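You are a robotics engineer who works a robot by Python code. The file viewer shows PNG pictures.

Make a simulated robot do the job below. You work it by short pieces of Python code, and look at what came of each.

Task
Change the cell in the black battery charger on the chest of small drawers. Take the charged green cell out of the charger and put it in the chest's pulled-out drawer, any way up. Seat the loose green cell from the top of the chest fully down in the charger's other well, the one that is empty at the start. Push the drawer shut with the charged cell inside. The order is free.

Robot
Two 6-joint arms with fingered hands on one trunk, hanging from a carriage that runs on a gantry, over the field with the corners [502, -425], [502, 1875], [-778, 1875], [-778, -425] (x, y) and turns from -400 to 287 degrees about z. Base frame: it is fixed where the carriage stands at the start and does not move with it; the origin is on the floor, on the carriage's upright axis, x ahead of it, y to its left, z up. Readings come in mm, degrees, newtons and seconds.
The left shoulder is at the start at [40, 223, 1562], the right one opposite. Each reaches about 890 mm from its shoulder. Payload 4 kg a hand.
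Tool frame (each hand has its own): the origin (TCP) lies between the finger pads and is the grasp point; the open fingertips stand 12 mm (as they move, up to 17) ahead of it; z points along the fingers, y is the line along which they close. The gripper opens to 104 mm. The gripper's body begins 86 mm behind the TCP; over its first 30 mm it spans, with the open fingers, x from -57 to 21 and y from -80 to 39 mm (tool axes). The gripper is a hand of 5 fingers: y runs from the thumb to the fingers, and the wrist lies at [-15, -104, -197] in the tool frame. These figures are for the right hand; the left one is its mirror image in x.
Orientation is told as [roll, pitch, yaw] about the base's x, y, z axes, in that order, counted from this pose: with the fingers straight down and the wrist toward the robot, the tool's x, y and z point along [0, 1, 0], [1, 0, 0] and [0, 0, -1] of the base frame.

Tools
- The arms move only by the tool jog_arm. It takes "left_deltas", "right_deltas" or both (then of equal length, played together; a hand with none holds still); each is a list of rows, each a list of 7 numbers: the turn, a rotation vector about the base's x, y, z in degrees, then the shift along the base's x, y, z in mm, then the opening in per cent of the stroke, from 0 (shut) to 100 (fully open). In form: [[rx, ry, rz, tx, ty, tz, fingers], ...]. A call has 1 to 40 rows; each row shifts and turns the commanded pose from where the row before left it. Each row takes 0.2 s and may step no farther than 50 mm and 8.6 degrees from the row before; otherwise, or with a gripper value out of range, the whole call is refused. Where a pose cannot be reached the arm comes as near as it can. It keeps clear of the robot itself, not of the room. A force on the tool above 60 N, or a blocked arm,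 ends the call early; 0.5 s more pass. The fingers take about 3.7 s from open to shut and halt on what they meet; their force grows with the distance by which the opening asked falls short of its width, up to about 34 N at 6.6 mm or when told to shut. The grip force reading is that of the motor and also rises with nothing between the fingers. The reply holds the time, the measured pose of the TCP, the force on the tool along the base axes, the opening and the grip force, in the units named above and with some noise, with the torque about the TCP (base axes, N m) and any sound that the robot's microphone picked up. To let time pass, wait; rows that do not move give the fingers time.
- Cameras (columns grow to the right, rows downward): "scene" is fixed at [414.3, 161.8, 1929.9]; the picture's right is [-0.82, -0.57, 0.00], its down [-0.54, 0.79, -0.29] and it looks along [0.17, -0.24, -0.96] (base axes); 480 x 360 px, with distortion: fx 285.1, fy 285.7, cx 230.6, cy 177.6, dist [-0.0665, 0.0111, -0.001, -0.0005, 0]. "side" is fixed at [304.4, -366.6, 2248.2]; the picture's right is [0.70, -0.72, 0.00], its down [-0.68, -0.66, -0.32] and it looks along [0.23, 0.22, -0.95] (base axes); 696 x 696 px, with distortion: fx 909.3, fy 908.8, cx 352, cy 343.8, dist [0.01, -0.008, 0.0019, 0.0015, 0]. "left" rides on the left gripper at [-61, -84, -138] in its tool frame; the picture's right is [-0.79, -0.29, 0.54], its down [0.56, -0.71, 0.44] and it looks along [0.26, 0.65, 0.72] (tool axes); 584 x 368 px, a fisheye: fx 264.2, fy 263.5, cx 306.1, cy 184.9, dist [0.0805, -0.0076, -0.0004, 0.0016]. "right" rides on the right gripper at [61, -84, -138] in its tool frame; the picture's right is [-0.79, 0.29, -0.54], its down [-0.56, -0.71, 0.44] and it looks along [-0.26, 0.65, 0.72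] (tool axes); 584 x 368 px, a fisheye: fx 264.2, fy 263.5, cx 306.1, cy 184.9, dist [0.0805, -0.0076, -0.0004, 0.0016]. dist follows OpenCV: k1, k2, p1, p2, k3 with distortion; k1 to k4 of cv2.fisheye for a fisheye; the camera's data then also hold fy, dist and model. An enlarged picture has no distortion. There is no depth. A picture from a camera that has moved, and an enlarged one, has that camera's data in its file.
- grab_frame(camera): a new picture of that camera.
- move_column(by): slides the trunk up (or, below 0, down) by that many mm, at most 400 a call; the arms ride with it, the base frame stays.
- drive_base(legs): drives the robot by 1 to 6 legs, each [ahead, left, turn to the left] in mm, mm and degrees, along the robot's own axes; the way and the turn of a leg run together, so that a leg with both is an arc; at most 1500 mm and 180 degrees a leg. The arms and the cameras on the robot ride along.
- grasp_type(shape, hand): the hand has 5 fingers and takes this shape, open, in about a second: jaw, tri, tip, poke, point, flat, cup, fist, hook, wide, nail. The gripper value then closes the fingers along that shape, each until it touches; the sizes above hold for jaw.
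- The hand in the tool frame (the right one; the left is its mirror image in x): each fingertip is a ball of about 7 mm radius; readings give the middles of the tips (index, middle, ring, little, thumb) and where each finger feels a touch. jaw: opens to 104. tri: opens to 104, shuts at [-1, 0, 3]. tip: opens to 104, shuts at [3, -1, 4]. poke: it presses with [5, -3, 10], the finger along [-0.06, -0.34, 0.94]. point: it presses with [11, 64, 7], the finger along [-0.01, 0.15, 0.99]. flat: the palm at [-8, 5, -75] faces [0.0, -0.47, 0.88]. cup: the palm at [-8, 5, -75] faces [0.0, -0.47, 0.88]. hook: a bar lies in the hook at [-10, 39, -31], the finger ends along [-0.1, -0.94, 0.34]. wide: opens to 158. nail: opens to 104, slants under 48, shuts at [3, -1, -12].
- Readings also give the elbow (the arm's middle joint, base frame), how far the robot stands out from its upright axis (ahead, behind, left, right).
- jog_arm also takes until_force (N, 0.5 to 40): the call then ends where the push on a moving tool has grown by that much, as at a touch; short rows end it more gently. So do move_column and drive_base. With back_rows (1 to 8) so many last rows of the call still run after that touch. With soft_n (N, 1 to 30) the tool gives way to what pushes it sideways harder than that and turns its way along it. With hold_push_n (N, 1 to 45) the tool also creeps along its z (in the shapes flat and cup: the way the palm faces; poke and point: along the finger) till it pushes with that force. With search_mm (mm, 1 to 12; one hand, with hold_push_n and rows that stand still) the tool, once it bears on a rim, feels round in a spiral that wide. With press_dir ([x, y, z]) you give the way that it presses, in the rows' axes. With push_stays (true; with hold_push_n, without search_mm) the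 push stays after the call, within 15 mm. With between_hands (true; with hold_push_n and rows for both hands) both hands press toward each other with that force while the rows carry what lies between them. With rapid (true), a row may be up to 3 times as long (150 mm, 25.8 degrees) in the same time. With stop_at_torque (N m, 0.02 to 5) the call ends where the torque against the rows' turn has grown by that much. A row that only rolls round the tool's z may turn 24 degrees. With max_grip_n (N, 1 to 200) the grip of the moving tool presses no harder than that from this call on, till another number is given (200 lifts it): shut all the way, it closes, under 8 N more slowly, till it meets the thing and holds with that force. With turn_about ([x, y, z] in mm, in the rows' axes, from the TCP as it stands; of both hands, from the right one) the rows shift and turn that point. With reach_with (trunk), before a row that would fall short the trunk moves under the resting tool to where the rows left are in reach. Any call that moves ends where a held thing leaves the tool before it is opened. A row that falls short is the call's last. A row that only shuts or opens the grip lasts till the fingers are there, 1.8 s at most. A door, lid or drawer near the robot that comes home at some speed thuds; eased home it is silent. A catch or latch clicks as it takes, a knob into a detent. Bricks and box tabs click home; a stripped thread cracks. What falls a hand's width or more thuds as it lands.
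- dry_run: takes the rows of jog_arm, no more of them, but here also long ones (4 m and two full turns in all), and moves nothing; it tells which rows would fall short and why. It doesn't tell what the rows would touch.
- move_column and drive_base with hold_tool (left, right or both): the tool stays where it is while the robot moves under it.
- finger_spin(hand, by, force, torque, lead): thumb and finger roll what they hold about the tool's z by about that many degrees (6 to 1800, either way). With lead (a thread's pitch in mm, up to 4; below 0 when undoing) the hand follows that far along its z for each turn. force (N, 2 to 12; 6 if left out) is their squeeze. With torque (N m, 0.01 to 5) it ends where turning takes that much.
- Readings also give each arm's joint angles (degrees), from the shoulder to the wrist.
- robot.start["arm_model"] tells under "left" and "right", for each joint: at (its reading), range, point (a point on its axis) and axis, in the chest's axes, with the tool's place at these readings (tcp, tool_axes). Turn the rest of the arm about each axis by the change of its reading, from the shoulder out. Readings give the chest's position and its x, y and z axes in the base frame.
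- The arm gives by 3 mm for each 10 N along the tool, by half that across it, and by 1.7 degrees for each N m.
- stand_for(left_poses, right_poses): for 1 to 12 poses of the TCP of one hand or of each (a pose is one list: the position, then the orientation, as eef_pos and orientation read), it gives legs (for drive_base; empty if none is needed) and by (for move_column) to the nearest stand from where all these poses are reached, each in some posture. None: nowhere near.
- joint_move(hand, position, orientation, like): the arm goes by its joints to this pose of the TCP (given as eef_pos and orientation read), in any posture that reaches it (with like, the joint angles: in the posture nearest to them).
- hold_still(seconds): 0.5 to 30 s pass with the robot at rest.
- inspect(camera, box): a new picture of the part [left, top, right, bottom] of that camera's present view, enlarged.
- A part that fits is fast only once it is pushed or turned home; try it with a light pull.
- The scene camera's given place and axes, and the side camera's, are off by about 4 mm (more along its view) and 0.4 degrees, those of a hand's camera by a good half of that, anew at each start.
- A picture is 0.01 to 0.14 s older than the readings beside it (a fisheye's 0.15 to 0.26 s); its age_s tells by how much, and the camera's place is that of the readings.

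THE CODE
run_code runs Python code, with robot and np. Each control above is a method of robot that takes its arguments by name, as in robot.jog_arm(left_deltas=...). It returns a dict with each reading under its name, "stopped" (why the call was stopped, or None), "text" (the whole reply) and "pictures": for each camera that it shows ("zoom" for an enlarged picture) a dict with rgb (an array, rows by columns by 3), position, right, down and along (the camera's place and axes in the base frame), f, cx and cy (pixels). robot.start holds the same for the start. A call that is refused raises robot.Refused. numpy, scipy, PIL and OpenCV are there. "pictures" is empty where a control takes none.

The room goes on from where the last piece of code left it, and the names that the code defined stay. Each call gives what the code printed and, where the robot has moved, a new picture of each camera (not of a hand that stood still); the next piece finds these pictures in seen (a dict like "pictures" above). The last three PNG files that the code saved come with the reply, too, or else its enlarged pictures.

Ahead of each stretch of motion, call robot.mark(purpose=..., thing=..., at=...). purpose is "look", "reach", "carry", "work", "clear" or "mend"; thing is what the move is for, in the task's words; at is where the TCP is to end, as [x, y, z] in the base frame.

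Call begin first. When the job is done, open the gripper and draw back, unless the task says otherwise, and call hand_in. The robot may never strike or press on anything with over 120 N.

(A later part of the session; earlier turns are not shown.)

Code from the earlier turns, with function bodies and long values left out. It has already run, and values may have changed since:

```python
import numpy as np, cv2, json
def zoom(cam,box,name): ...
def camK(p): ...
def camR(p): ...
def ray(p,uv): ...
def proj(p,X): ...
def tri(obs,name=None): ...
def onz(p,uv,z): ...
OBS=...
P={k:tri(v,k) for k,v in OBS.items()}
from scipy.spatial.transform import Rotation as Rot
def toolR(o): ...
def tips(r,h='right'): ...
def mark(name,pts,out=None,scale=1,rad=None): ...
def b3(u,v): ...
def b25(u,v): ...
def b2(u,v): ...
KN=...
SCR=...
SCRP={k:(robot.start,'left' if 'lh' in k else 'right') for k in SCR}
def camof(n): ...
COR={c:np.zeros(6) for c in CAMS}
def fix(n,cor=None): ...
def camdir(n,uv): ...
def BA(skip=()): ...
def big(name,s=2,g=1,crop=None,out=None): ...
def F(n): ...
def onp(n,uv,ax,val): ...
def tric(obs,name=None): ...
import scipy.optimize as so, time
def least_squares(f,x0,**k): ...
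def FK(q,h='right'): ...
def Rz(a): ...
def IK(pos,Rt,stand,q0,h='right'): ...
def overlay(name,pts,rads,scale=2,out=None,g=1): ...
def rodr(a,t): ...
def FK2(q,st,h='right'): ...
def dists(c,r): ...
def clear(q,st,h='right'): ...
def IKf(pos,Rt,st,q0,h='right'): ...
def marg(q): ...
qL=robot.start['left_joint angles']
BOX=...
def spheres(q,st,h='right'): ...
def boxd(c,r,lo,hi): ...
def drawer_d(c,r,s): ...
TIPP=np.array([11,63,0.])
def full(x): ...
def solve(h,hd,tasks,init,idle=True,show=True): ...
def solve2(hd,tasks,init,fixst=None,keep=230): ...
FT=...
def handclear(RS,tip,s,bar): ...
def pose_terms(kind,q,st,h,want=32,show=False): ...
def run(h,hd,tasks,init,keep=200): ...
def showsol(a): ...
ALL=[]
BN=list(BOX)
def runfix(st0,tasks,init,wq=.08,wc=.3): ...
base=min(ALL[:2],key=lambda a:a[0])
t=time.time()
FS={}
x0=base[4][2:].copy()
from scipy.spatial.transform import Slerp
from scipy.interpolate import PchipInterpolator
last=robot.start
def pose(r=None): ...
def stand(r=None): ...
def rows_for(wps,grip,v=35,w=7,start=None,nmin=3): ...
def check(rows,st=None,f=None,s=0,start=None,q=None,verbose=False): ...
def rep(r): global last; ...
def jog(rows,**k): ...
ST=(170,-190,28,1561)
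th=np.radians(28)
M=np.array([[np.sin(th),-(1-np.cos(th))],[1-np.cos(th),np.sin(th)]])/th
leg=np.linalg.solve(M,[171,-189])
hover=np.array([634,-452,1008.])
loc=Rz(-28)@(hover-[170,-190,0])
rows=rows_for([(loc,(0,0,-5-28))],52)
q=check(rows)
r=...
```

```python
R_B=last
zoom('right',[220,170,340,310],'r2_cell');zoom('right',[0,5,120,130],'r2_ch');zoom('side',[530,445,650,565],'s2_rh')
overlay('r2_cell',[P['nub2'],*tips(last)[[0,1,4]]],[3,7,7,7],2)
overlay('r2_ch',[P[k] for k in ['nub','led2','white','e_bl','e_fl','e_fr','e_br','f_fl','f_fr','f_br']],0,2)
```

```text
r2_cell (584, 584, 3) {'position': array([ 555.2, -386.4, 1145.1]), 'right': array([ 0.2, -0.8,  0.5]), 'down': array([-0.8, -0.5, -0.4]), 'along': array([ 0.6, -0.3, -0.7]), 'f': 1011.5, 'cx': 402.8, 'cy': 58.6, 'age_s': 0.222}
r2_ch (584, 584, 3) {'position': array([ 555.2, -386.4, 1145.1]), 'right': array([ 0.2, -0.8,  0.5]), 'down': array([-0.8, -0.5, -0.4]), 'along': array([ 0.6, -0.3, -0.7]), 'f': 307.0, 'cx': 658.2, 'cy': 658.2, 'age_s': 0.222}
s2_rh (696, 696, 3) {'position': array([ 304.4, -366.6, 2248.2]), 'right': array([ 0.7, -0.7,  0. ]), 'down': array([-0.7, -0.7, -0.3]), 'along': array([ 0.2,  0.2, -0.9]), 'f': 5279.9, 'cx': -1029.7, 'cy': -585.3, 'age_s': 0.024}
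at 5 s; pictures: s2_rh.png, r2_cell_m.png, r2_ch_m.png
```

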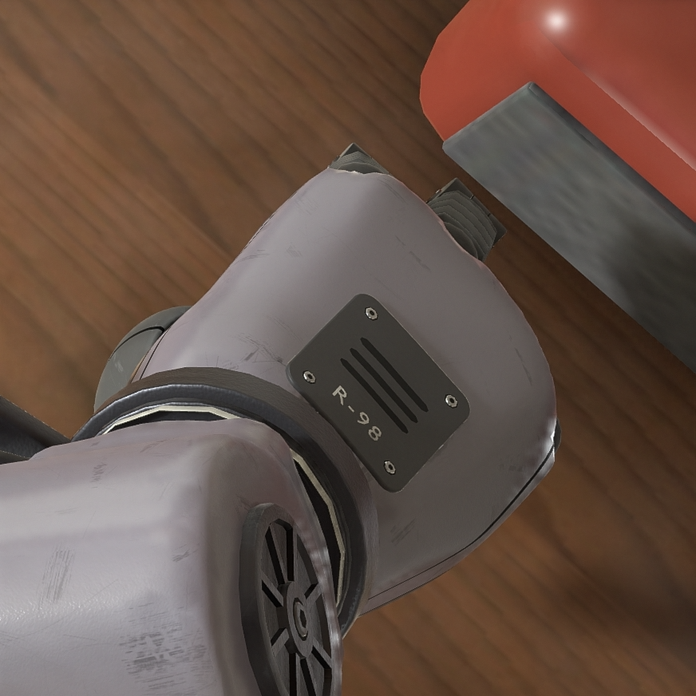

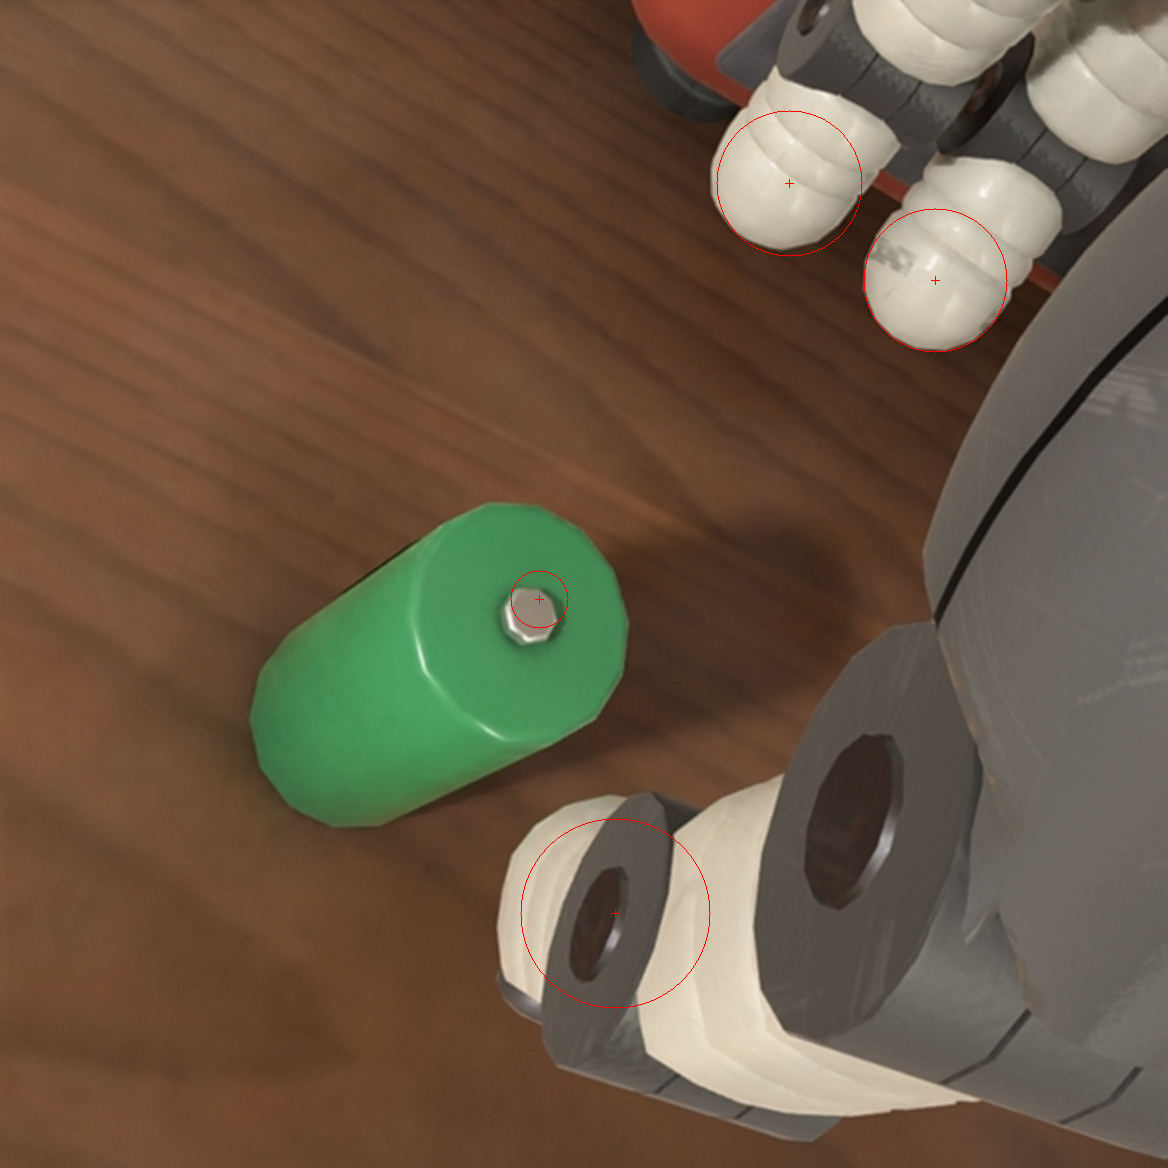

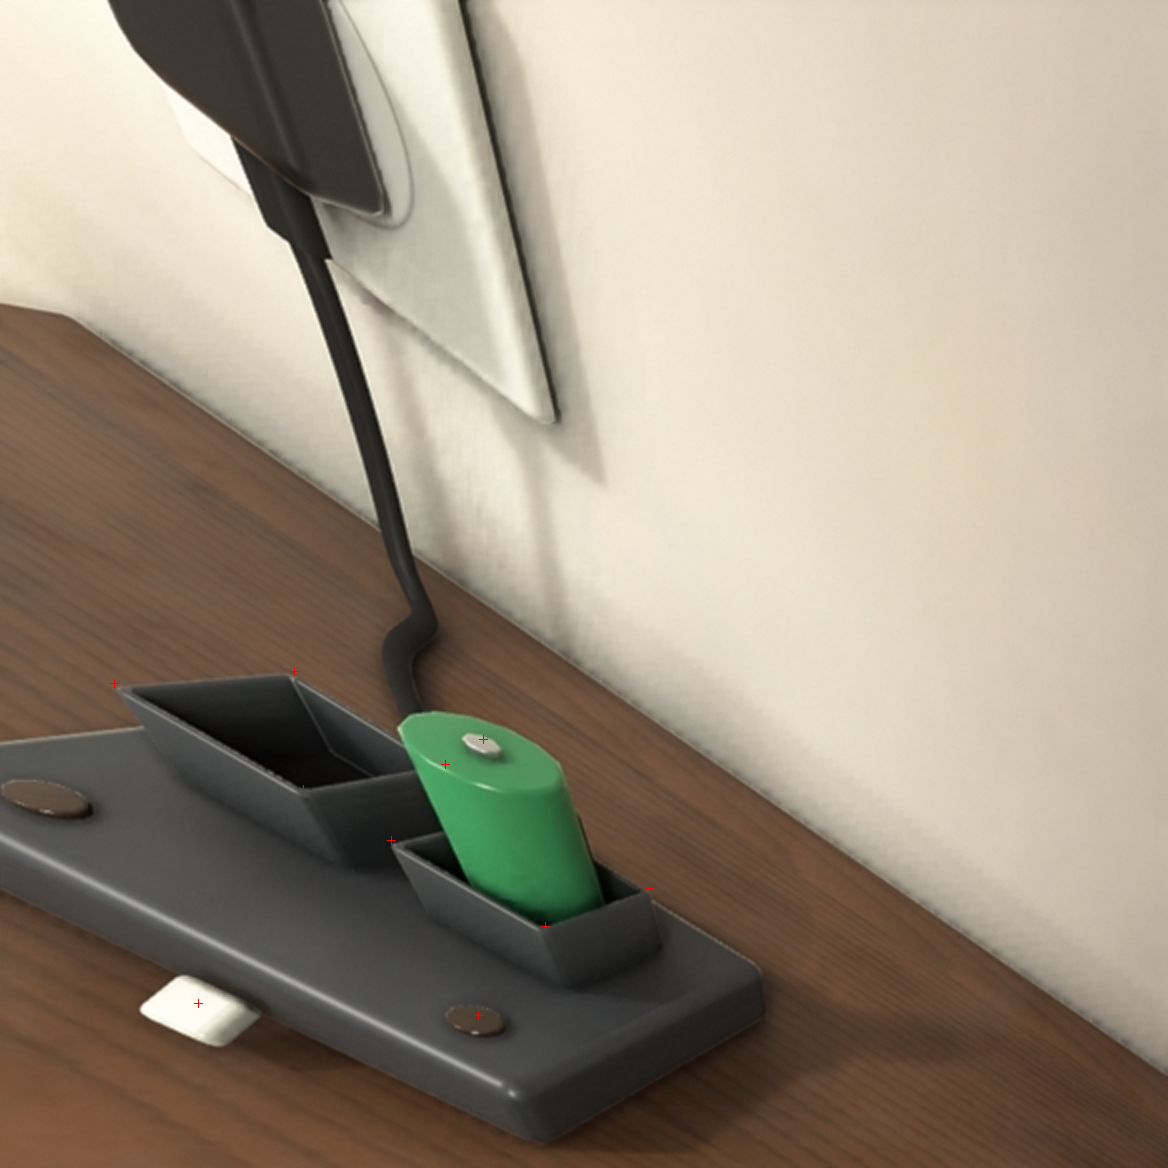

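```python
OBS['nub2']['r2_cell']=b2(532,612)
for k,uv in {'nub':(481,743),'led2':(475,1018),'led1':(45,796),'e_bl':(293,677),'e_fl':(119,689),'e_fr':(303,792),'f_fl':(394,846),'f_fr':(544,929),'f_br':(648,892)}.items(): OBS[k]['r2_ch']=b2(*uv)
SCR['s2_rh']=[(371,313),(450,401),(390,467),(308,377)];SCRP['s2_rh']=(R_B,'right')
T=tips(R_B);KN+=[('r2_cell',b2(783,178),T[0],.7),('r2_cell',b2(936,279),T[1],.7)]
import io,contextlib
with contextlib.redirect_stdout(io.StringIO()) as o: BA()
print(o.getvalue().split('\n')[0]);print({k:P[k] for k in ['nub','nub2','contact','top_fl','dr_front_l','table_corner']},COR)
WELL=np.mean([P[k] for k in ['e_bl','e_fl','e_fr','e_br']],0);print('well',WELL)
c2=P['nub2'];Rg=toolR((0,0,-5));g=np.array([c2[0],c2[1],c2[2]-11.5])-Rg@[-.5,0,0];print(g)
assert np.linalg.norm(g-[640,-455,947])<4
rows=rows_for([(g+[0,0,35],Rg),(g,Rg)],52,v=18);check(rows)
robot.mark(purpose='reach',thing='loose green cell',at=g.tolist())
r=jog(rows)
if r['stopped'] is None:
    r=jog([[0,0,0,0,0,0,0]],max_grip_n=12);print(r['right_fingertips'])
R_C=r
zoom('right',[240,180,350,290],'r3_cell');overlay('r3_cell',[P['nub2'],*tips(last)[[0,1,4]]],[3,7,7,7],2)
```

```text
cost 22.599603003810127 5
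{'nub': array([ 711.5, -200. ,  986.4]), 'nub2': array([ 640.9, -456.3,  955.6]), 'contact': array([ 711.7, -149.8,  936. ]), 'top_fl': array([552. ,  66.9, 907.3]), 'dr_front_l': array([ 372.6, -247.8,  601.6]), 'table_corner': array([ 329.9, -177.3,  796.5])} {'side': array([-0.3,  2. , -3.9,  0. , -0.1, -0.2]), 'scene': array([-1.7,  2.7,  3.4,  0.3,  0.2, -0.1]), 'right': array([1.1, 1.1, 1.4, 0.1, 0.1, 0. ]), 'left': array([-0.1,  0.7,  1.4,  0.1,  0. , -0. ])}
well [ 711.4 -150.   953.8]
[ 641.  -455.8  944.1]
6 rows; worst (42, 'k2', 'radio', 2) fingers 19 end [ 641.  -455.8  944.1] [-29.  22.   0.  94. -12. -37.  56.]
stopped None t 6.6 pos [640.9, -455.2, 943.8] [0.1, -0.2, -5.2] F [0.1, 0.0, 0.3] w 52.7 gf 0.1 q [-28.9, 22.0, 0.0, 93.5, -12.9, -37.4, 56.9] stand (173.5, -189.5, 27.6, 1562.0)
   right joints allow a turn about the tool's z of [140.0, -190.0]
stopped None t 8.9 pos [640.9, -455.3, 943.8] [0.1, -0.2, -5.2] F [0.1, -0.3, -0.5] w 16.3 gf 11.8 q [-28.9, 22.0, 0.0, 93.5, -12.9, -37.4, 57.0] stand (173.5, -189.5, 27.6, 1562.0)
   left_mean force [0.0, -0.13, -0.09]
   right_mean force [0.21, 0.01, 0.04]
   right_touch [[5.0, 9.7, 3.8], [-8.4, 8.6, 4.0], None, None, [-0.2, -15.0, 3.4]]
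   right joints allow a turn about the tool's z of [140.0, -190.0]
[[6.6, 13.7, 4.3], [-10.9, 12.3, 3.8], [-26.6, -7.3, -62.0], [-42.5, -9.9, -67.6], [0.1, -20.7, 3.1]]
r3_cell (584, 584, 3) {'position': array([ 561.7, -388.2, 1081.6]), 'right': array([ 0.2, -0.8,  0.5]), 'down': array([-0.8, -0.5, -0.4]), 'along': array([ 0.6, -0.3, -0.7]), 'f': 1322.0, 'cx': 351.8, 'cy': 24.6, 'age_s': 0.24}
at 9 s; pictures: scene, right, side, r3_cell.png, r3_cell_m.png
```

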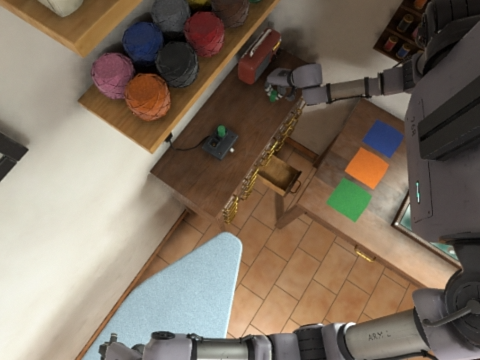

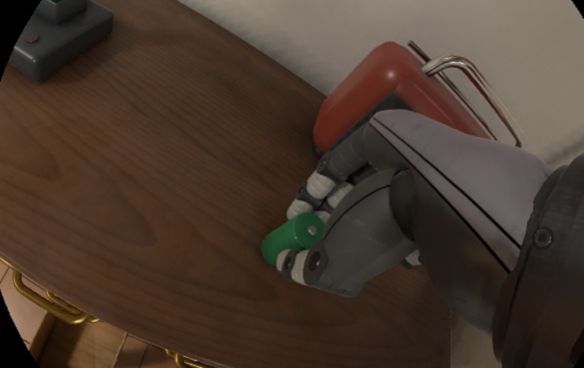

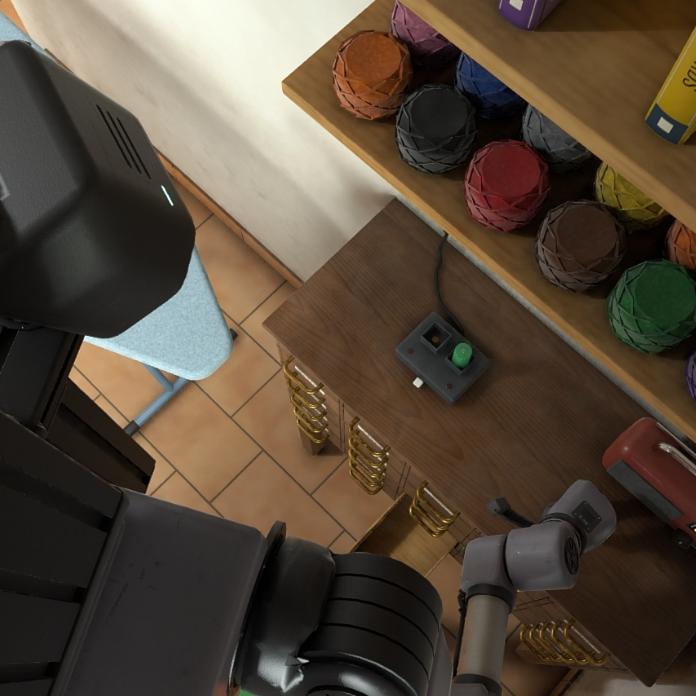

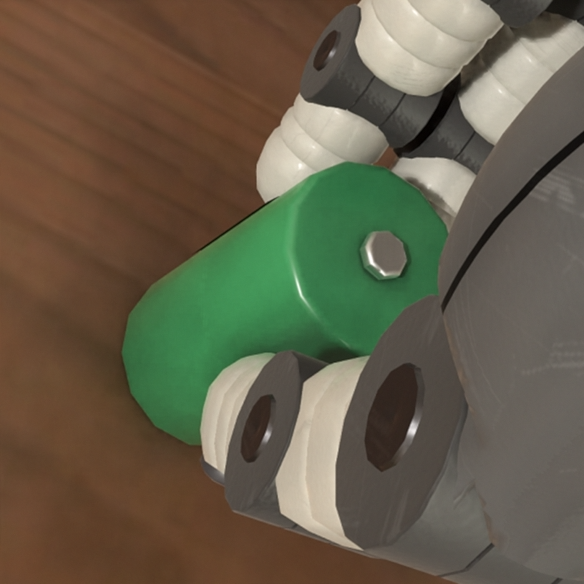

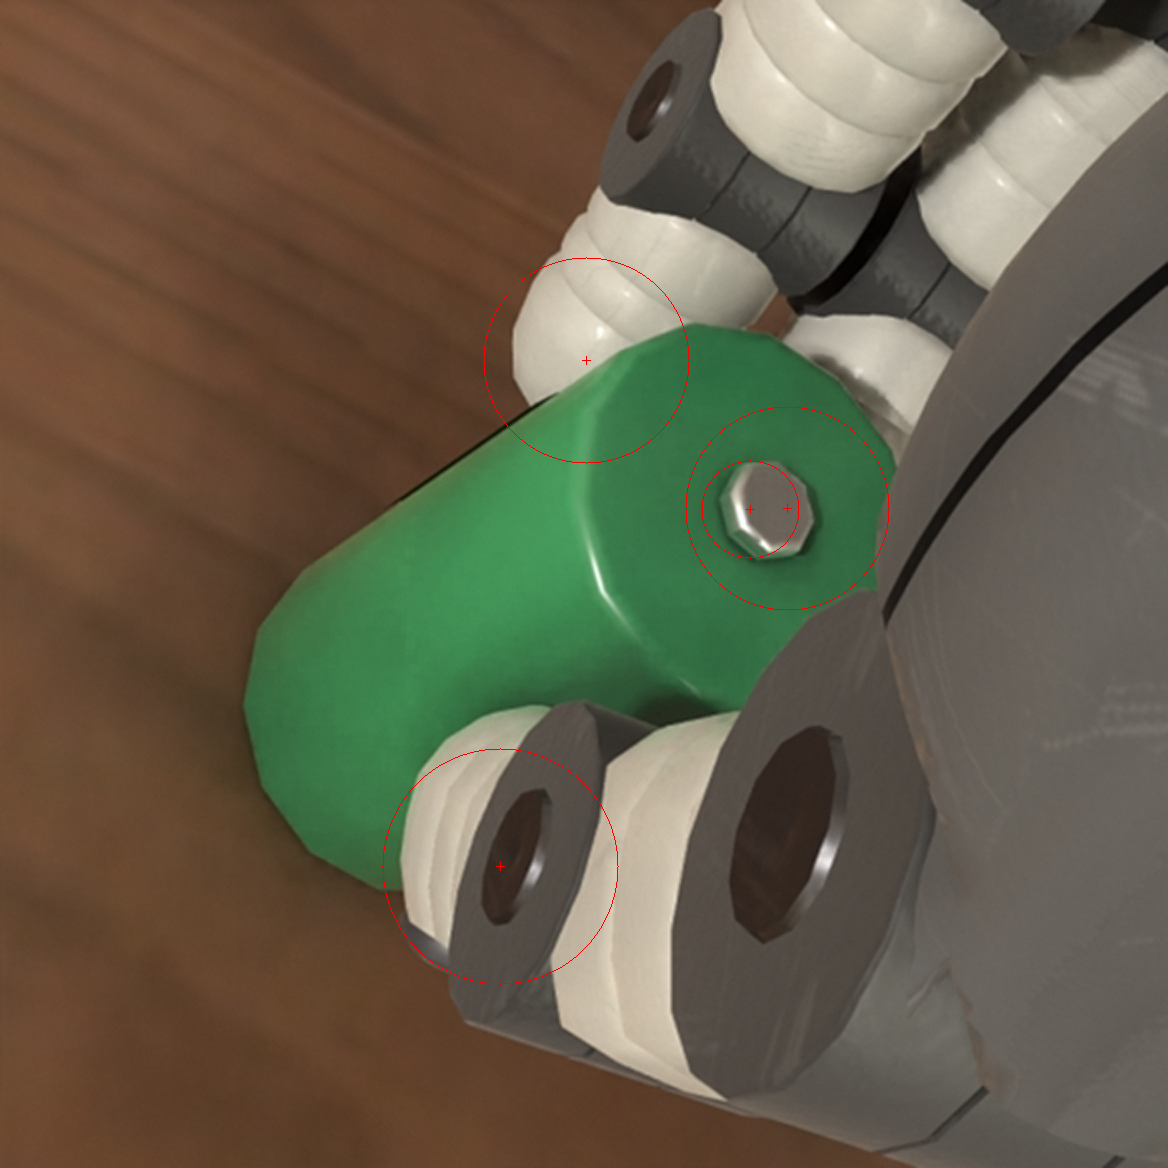

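```python
def touch_centre(r):
    T=np.array([t for t in r['right_touch'] if t is not None]);A=np.c_[2*T[:,:2],np.ones(len(T))]
    s=np.linalg.lstsq(A,(T[:,:2]**2).sum(1),rcond=None)[0];print('centre',s[:2],'radius',np.sqrt(s[2]+s[0]**2+s[1]**2).round(1));return np.array([s[0],s[1],0])
cc=touch_centre(last)
Rw=toolR((0,0,15));w=np.array([WELL[0],WELL[1],1002.])-Rw@cc;p,R=pose()
rows=rows_for([(p+[0,4,45],R),([675,-320,1045],(0,0,5)),([w[0]-2,w[1]-14,1050],Rw),(w+[0,0,28],Rw),(w,Rw)],0,v=28)
check(rows,verbose=True);d=robot.dry_run(right_deltas=rows)['text'];print(d)
assert d.startswith('every')
robot.mark(purpose='carry',thing='loose green cell',at=[w[0],w[1],974])
r=jog(rows);R_D=r;cc=touch_centre(r)
zoom('right',[215,190,335,310],'r4');zoom('scene',[190,110,250,170],'c4');big('r4',2,.7);big('c4',2.5,.8)
```

```text
centre [-0.8 -2. ] radius 13.0
0 [ 641. -455.  954.] [-30.  23.   0.  96. -12. -39.  57.] 0.0 (43, 'k2', 'radio') 19
1 [ 641. -454.  975.] [-32.  25.   0. 101. -11. -42.  58.] 0.0 (43, 'k2', 'radio') 19
2 [ 641. -449.  995.] [-33.  26.   0. 105.  -9. -45.  57.] 0.0 (42, 'k2', 'radio') 19
3 [ 645. -434. 1010.] [-32.  26.   0. 109.  -8. -48.  54.] 0.0 (38, 'k2', 'radio') 15
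4 [ 651. -410. 1023.] [-30.  23.   0. 111.  -7. -52.  48.] 0.0 (40, 'k3', 'radio') 24
5 [ 659. -381. 1033.] [-26.  19.   0. 113.  -7. -56.  42.] 0.0 (42, 'k3', 'radio') 43
6 [ 667. -351. 1041.] [-21.  14.   0. 113.  -8. -60.  35.] 0.0 (60, 'k3', 'radio') 57
7 [ 674. -322. 1045.] [-17.   9.   0. 112.  -9. -62.  30.] 0.0 (82, 'k3', 'radio') 78
8 [ 681. -296. 1046.] [-14.   5.   0. 111. -10. -63.  26.] 0.0 (106, 'k3', 'radio') 102
9 [ 688. -268. 1048.] [-10.   1.   0. 108. -12. -63.  22.] 0.0 (104, 'rim', 'shelf') 122
10 [ 695. -239. 1049.] [ -7.  -3.   0. 106. -15. -63.  19.] 0.0 (101, 'rim', 'shelf') 115
11 [ 701. -211. 1049.] [ -4.  -7.   0. 103. -17. -63.  16.] 0.0 (99, 'rim', 'shelf') 109
12 [ 707. -186. 1050.] [ -1.  -9.   0. 100. -18. -62.  14.] 0.0 (97, 'rim', 'shelf') 103
13 [ 711. -164. 1050.] [  1. -11.   0.  97. -19. -62.  13.] 0.0 (96, 'w1', 'shelf') 99
14 [ 713. -149. 1030.] [  2. -12.   0.  92. -21. -58.  15.] 0.0 (113, 'rim', 'shelf') 97
15 [ 713. -149. 1011.] [  2. -12.   0.  88. -21. -54.  16.] 0.0 (116, 'k3', 'wall') 90
16 [ 713. -149. 1002.] [  2. -12.   0.  86. -22. -53.  17.] 0.2 (116, 'k3', 'wall') 81
17 rows; worst (38, 'k2', 'radio', 3) fingers 15 end [ 713.1 -148.7 1002. ] [  2. -12.   0.  86. -22. -53.  17.]
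right hand would fall short: row 15 (row 15: the arm would meet the robot's body; short by 25.0 mm and 0.0 degrees; the last pose is in reach with the trunk moved by 50.0 mm; with reach_with the robot looks for a place from which the rows are in reach)
right fingertips at the last pose, as now bent (base frame): [[724.0, -138.0, 999.0], [727.0, -155.0, 999.0], [713.0, -175.0, 1064.0], [714.0, -192.0, 1070.0], [693.0, -154.0, 1000.0]]
Traceback (most recent call last):
  File "code26", line 9, in <module>
    assert d.startswith('every')
           ~~~~~~~~~~~~^^^^^^^^^
AssertionError
at 9 s; pictures: scene, side
```

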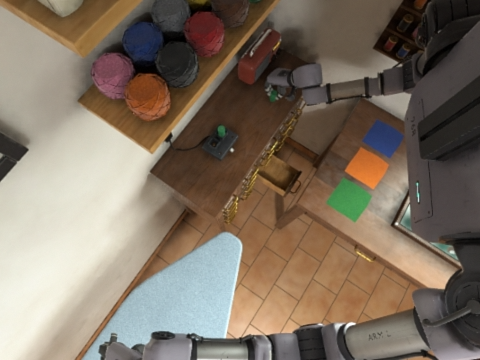

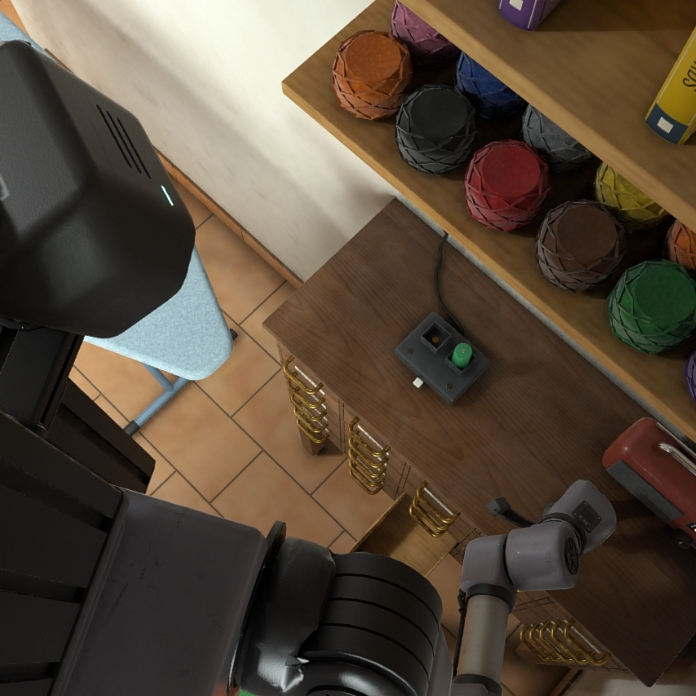

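```python
for yw in (25,35,45):
    Rw=toolR((0,0,yw));w=np.array([WELL[0],WELL[1],1002.])-Rw@cc;p,R=pose()
    rows=rows_for([(p+[-3,6,40],R),([665,-320,1045],(0,0,yw*.4)),([w[0]-2,w[1]-14,1050],Rw),(w+[0,0,28],Rw),(w-[0,0,32],Rw),(w+[0,8,-32],Rw)],0,v=28)
    check(rows);print(yw,robot.dry_run(right_deltas=rows)['text'].split('\n')[0])
```

```text
18 rows; worst (42, 'k2', 'radio', 3) fingers 20 end [ 712.8 -140.4  970. ] [  3.  -9.   0.  81. -13. -47.   6.]
25 every row is in reach
18 rows; worst (41, 'k3', 'radio', 4) fingers 20 end [ 712.6 -140.2  970. ] [  4.  -7.   0.  83.  -2. -50.  -9.]
35 every row is in reach
18 rows; worst (40, 'k3', 'radio', 4) fingers 20 end [ 712.2 -140.   970. ] [  5.  -5.   0.  83.   8. -53. -21.]
45 every row is in reach
at 9 s; pictures: scene, side
```

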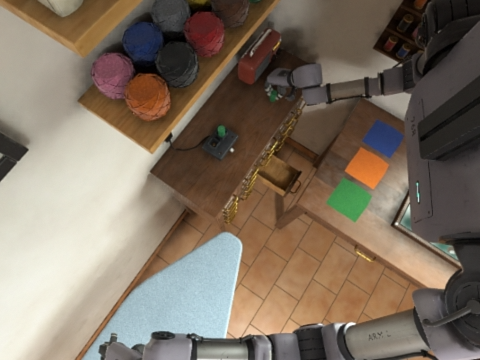

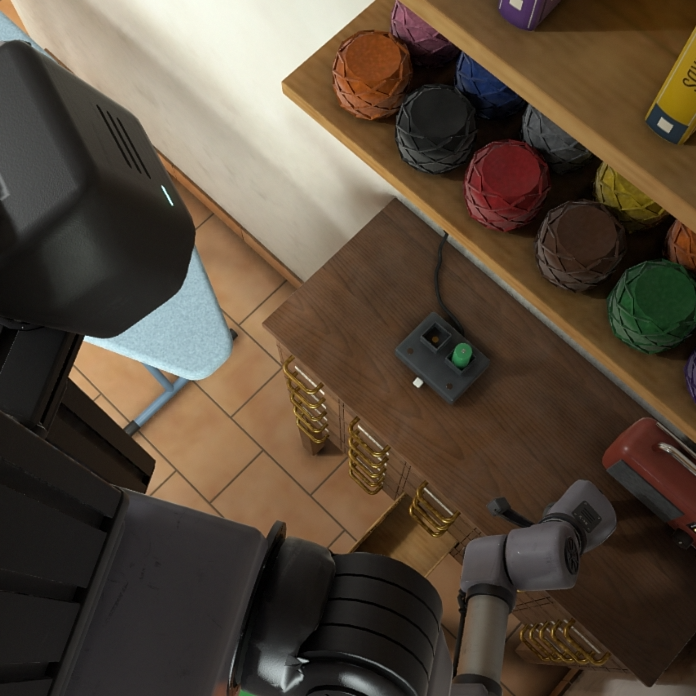

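```python
Rw=toolR((0,0,32));w=np.array([WELL[0],WELL[1],1002.])-Rw@cc;p,R=pose()
rows=rows_for([(p+[-3,6,40],R),([665,-320,1043],(0,0,13)),([w[0]-3,w[1]-14,1048],Rw),(w+[0,0,26],Rw),(w,Rw)],0,v=28)
check(rows);d=robot.dry_run(right_deltas=rows)['text'];assert d.startswith('every'),d
robot.mark(purpose='carry',thing='loose green cell',at=[float(w[0]),float(w[1]),974])
r=jog(rows);R_D=r;cc=touch_centre(r)
zoom('right',[205,190,335,320],'r4');zoom('scene',[190,110,250,170],'c4');big('r4',2,.7);big('c4',2.5,.8)
```

```text
17 rows; worst (41, 'k3', 'radio', 4) fingers 20 end [ 712.6 -148.3 1002. ] [  2.  -8.   0.  90.  -4. -55.  -5.]
stopped None t 12.7 pos [712.2, -148.3, 1003.0] [-0.1, 0.0, 32.1] F [0.6, -0.6, -0.5] w 15.1 gf 11.3 q [2.6, -7.7, 0.0, 89.5, -4.6, -55.2, -5.3] stand (173.5, -189.5, 27.6, 1562.0)
   right_touch [[5.5, 10.2, 4.5], [-8.4, 8.8, 4.2], None, None, [0.4, -14.4, 3.3]]
   right joints allow a turn about the tool's z of [10.0, -140.0]
centre [-0.4 -1.4] radius 13.0
r4 (584, 584, 3) {'position': array([ 608.7, -140.9, 1142.5]), 'right': array([ 0.7, -0.5,  0.5]), 'down': array([-0.3, -0.8, -0.4]), 'along': array([ 0.7,  0.1, -0.7]), 'f': 1054.1, 'cx': 455.3, 'cy': -20.5, 'age_s': 0.235}
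c4 (358, 480, 3) {'position': array([ 414.3,  161.8, 1929.9]), 'right': array([-0.8, -0.6,  0. ]), 'down': array([-0.5,  0.8, -0.3]), 'along': array([ 0.2, -0.2, -1. ]), 'f': 1699.4, 'cx': 303.4, 'cy': 403.5, 'age_s': 0.035}
at 13 s; pictures: scene, right, side, c4.png, r4_big.png, c4_big.png
```

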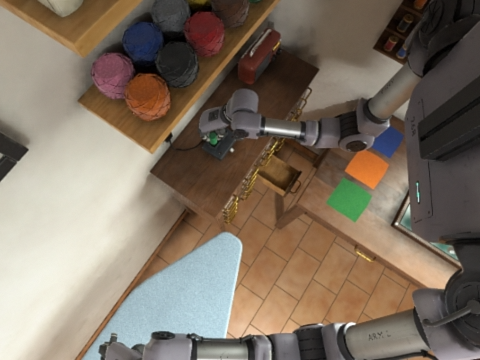

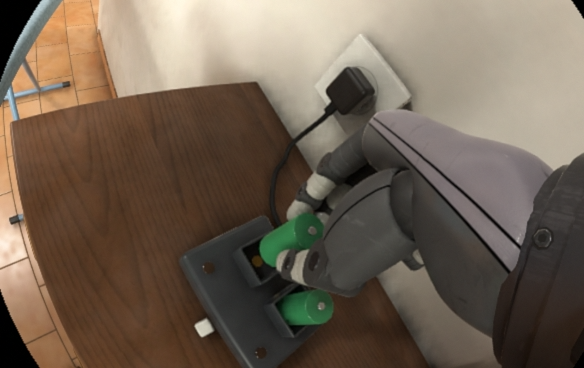

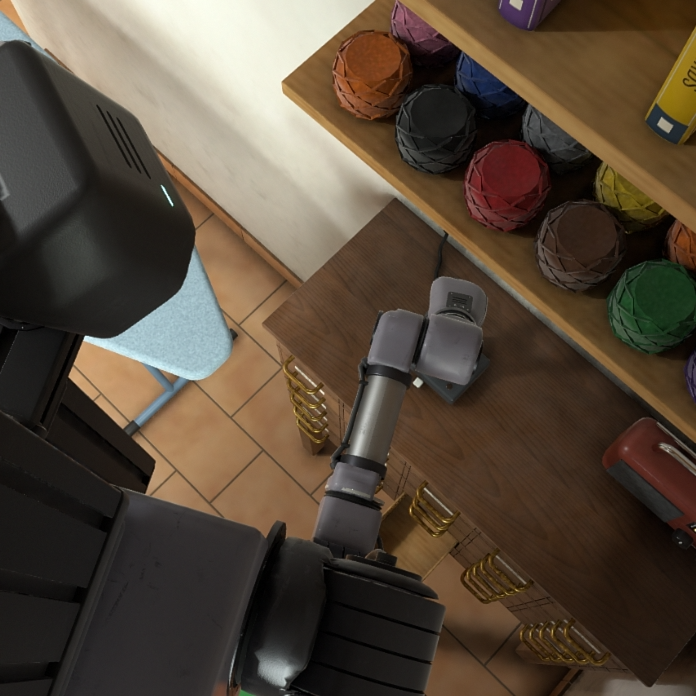

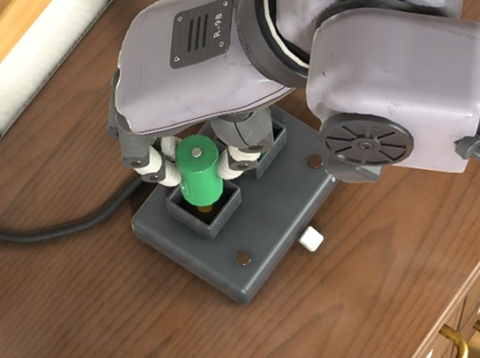

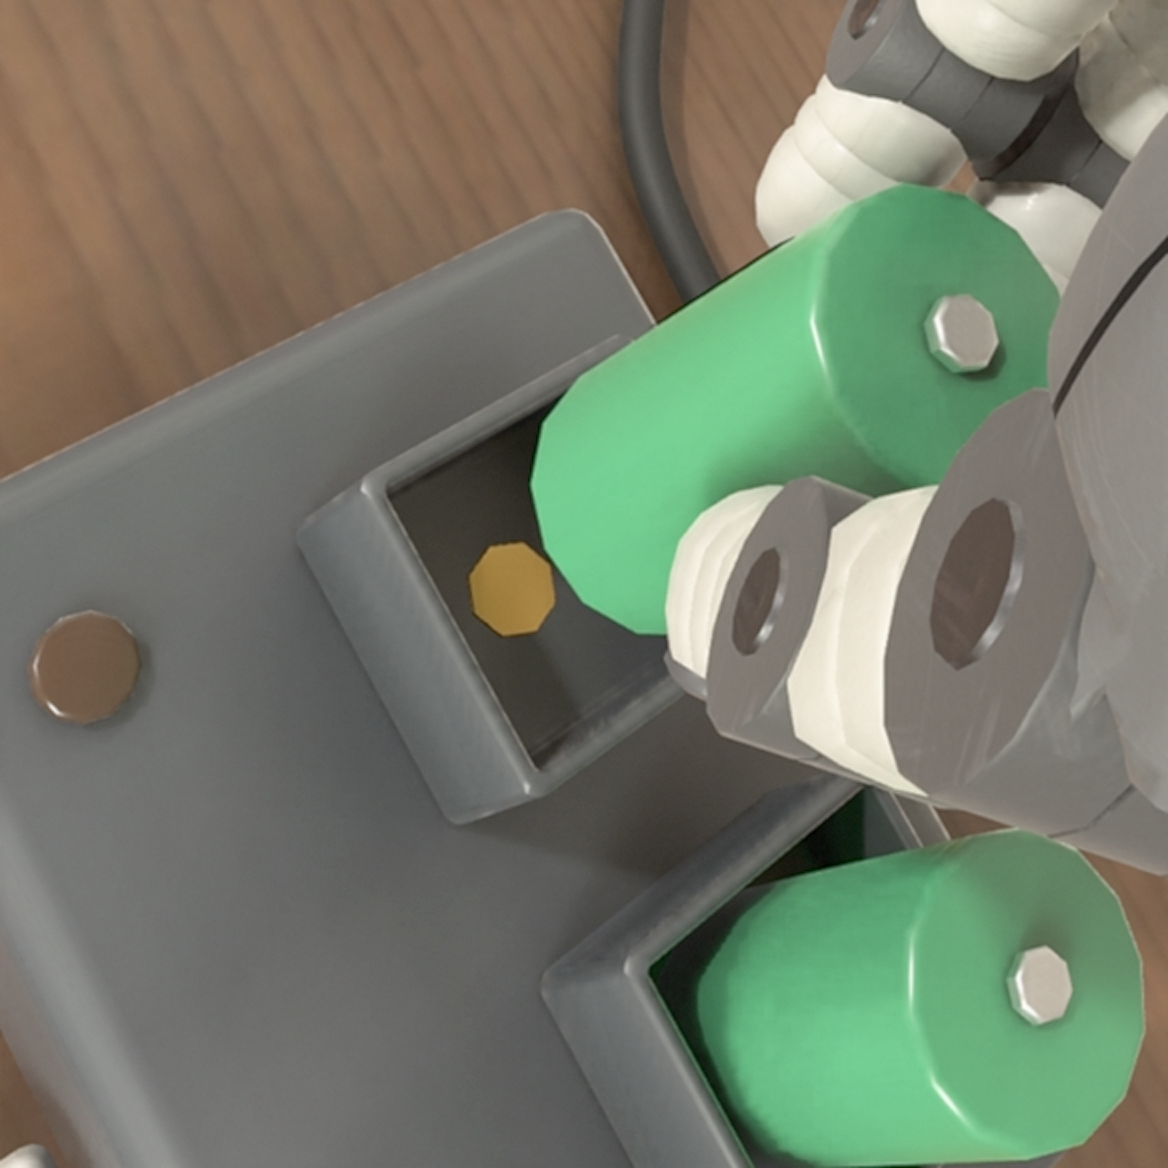

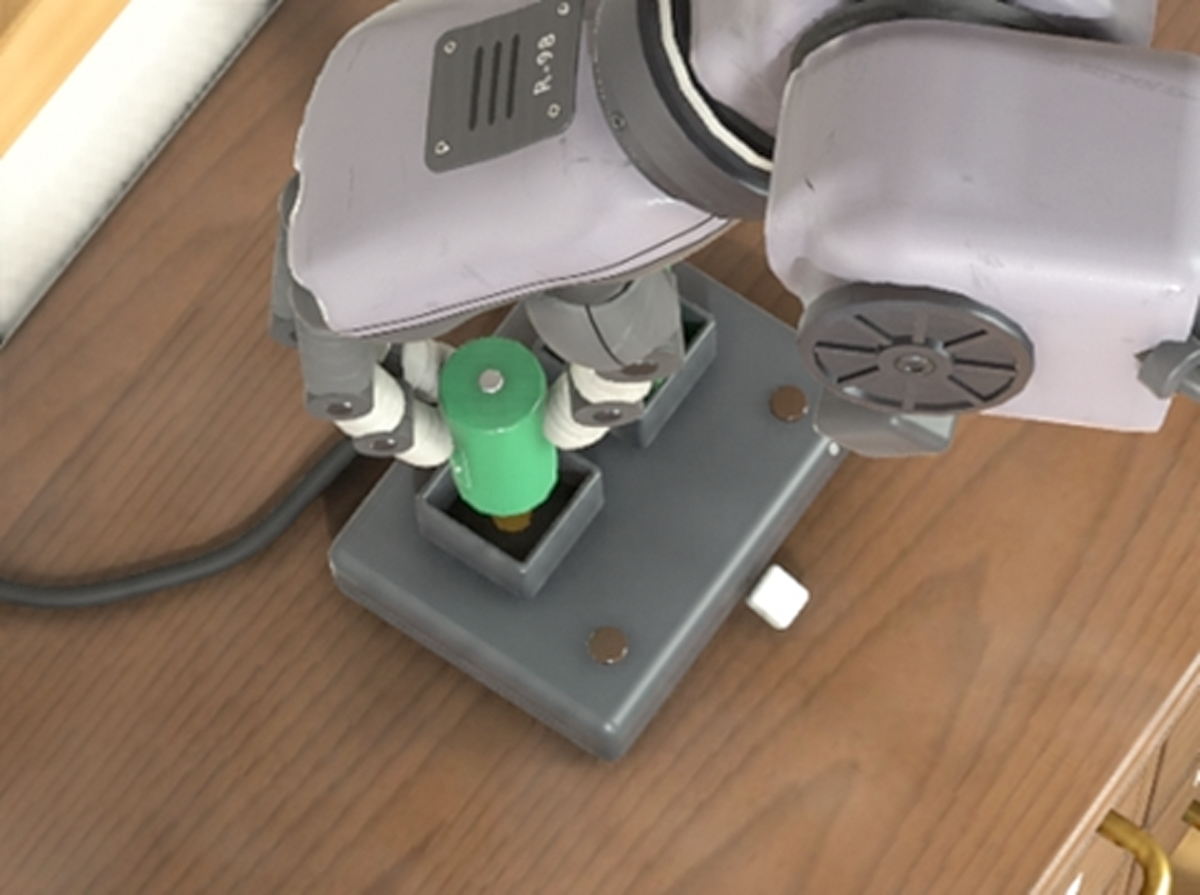

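```python
for k,uv in {'nub':(1043,985),'led1':(85,666),'contact':(512,589),'e_fl':(375,486),'e_fr':(533,787),'f_fl':(636,966)}.items(): OBS[k]['r4']=b2(*uv)
OBS['held']={'r4':b2(965,332),'c4':b25(491,380)}
SCR['c4']=[b25(441,147),b25(449,46),b25(564,8),b25(553,110)];SCRP['c4']=(R_D,'right')
with contextlib.redirect_stdout(io.StringIO()) as o: BA()
print(o.getvalue().split('\n')[0]);print({k:P[k] for k in ['nub','nub2','held','contact','top_fl','dr_front_l','table_corner']},COR)
WELL=np.mean([P[k] for k in ['e_bl','e_fl','e_fr','e_br']],0);print('well',WELL)
def circ(n,uvs,z,rad=None):
    Q=np.array([onz(fix(n),uv,z)[:2] for uv in uvs])
    s=so.least_squares(lambda x:np.linalg.norm(Q-x[:2],axis=1)-(rad or x[2]),np.r_[WELL[:2],12.5]);return s.x,np.abs(s.fun).max()
bot=[b2(*u) for u in [(583,374),(543,422),(531,484),(544,552),(584,604),(643,633)]]
botc=[b25(*u) for u in [(455,484),(466,502),(486,514),(510,517),(532,510),(549,494),(558,474)]]
for dz in (49,51,53):
    z=P['held'][2]-dz;print(z,circ('r4',bot,z),circ('c4',botc,z))
```

```text
cost 31.036897547873853 5
{'nub': array([ 711.6, -199.5,  984.7]), 'nub2': array([ 640.7, -456.3,  955.6]), 'held': array([ 710.6, -148.6, 1019.9]), 'contact': array([ 711.5, -149.7,  934.8]), 'top_fl': array([551.8,  67. , 906.6]), 'dr_front_l': array([ 372.1, -247.9,  599.2]), 'table_corner': array([ 329.5, -177.2,  795.2])} {'side': array([-0.1,  0.6, -3.7,  0.1, -0. , -0.2]), 'scene': array([-1.6,  1.8,  3.7,  0.3,  0.2, -0.1]), 'right': array([1.2, 1. , 1. , 0.2, 0.1, 0.1]), 'left': array([-0. ,  0.9,  1.5,  0.1,  0. , -0.1])}
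well [ 711.3 -149.9  953.2]
970.8685505259516 (array([ 710.7, -148.3,   12.7]), np.float64(0.12584579691429454)) (array([ 709.5, -147.6,   12.9]), np.float64(0.13791373566337484))
968.8685505259516 (array([ 711.8, -148.3,   12.8]), np.float64(0.12731679242615357)) (array([ 710.2, -148.3,   12.9]), np.float64(0.13820257412836767))
966.8685505259516 (array([ 713. , -148.4,   13. ]), np.float64(0.12878778352768272)) (array([ 710.8, -148.9,   13. ]), np.float64(0.13849142134778525))
at 13 s; pictures: none, as the robot has not moved
```

```python
rows=[[0,0,0,0.1,-1.4,-4,0]]+[[0,0,0,0,0,-4,0]]*7+[[0,0,0,0,0,-1.5,0]]*6
r=jog(rows,until_force=4);R_E=r
zoom('right',[205,190,335,320],'r5');zoom('scene',[190,110,250,170],'c5');big('r5',1.5,.7);big('c5',2,.8)
```

```text
stopped stopped in row 6 (right hand): the force on the tool changed by as much as was asked; the commanded pose now lies on the row's line, as far along as the tool got t 14.4 pos [712.9, -148.9, 986.7] [-0.1, 0.0, 32.1] F [1.0, -0.1, -1.3] w 15.0 gf 12.2 q [2.7, -7.1, 0.0, 86.5, -4.2, -52.4, -5.1] stand (173.5, -189.5, 27.6, 1561.9)
   right_touch [[4.7, 9.1, 4.0], [-7.7, 7.5, 3.8], None, None, [0.1, -15.2, 2.6]]
   right joints allow a turn about the tool's z of [10.0, -130.0]
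   stopped in row 6 (right hand) the force on the tool changed by as much as was asked; the commanded pose now lies on the row's line, as far along as the tool got
r5 (584, 584, 3) {'position': array([ 610.6, -141.4, 1125.6]), 'right': array([ 0.7, -0.5,  0.5]), 'down': array([-0.3, -0.8, -0.4]), 'along': array([ 0.7,  0.1, -0.7]), 'f': 1054.1, 'cx': 455.3, 'cy': -20.5, 'age_s': 0.233}
c5 (358, 480, 3) {'position': array([ 414.3,  161.8, 1929.9]), 'right': array([-0.8, -0.6,  0. ]), 'down': array([-0.5,  0.8, -0.3]), 'along': array([ 0.2, -0.2, -1. ]), 'f': 1699.4, 'cx': 303.4, 'cy': 403.5, 'age_s': 0.033}
at 14 s; pictures: scene, right, side, c5.png, r5_big.png, c5_big.png
```

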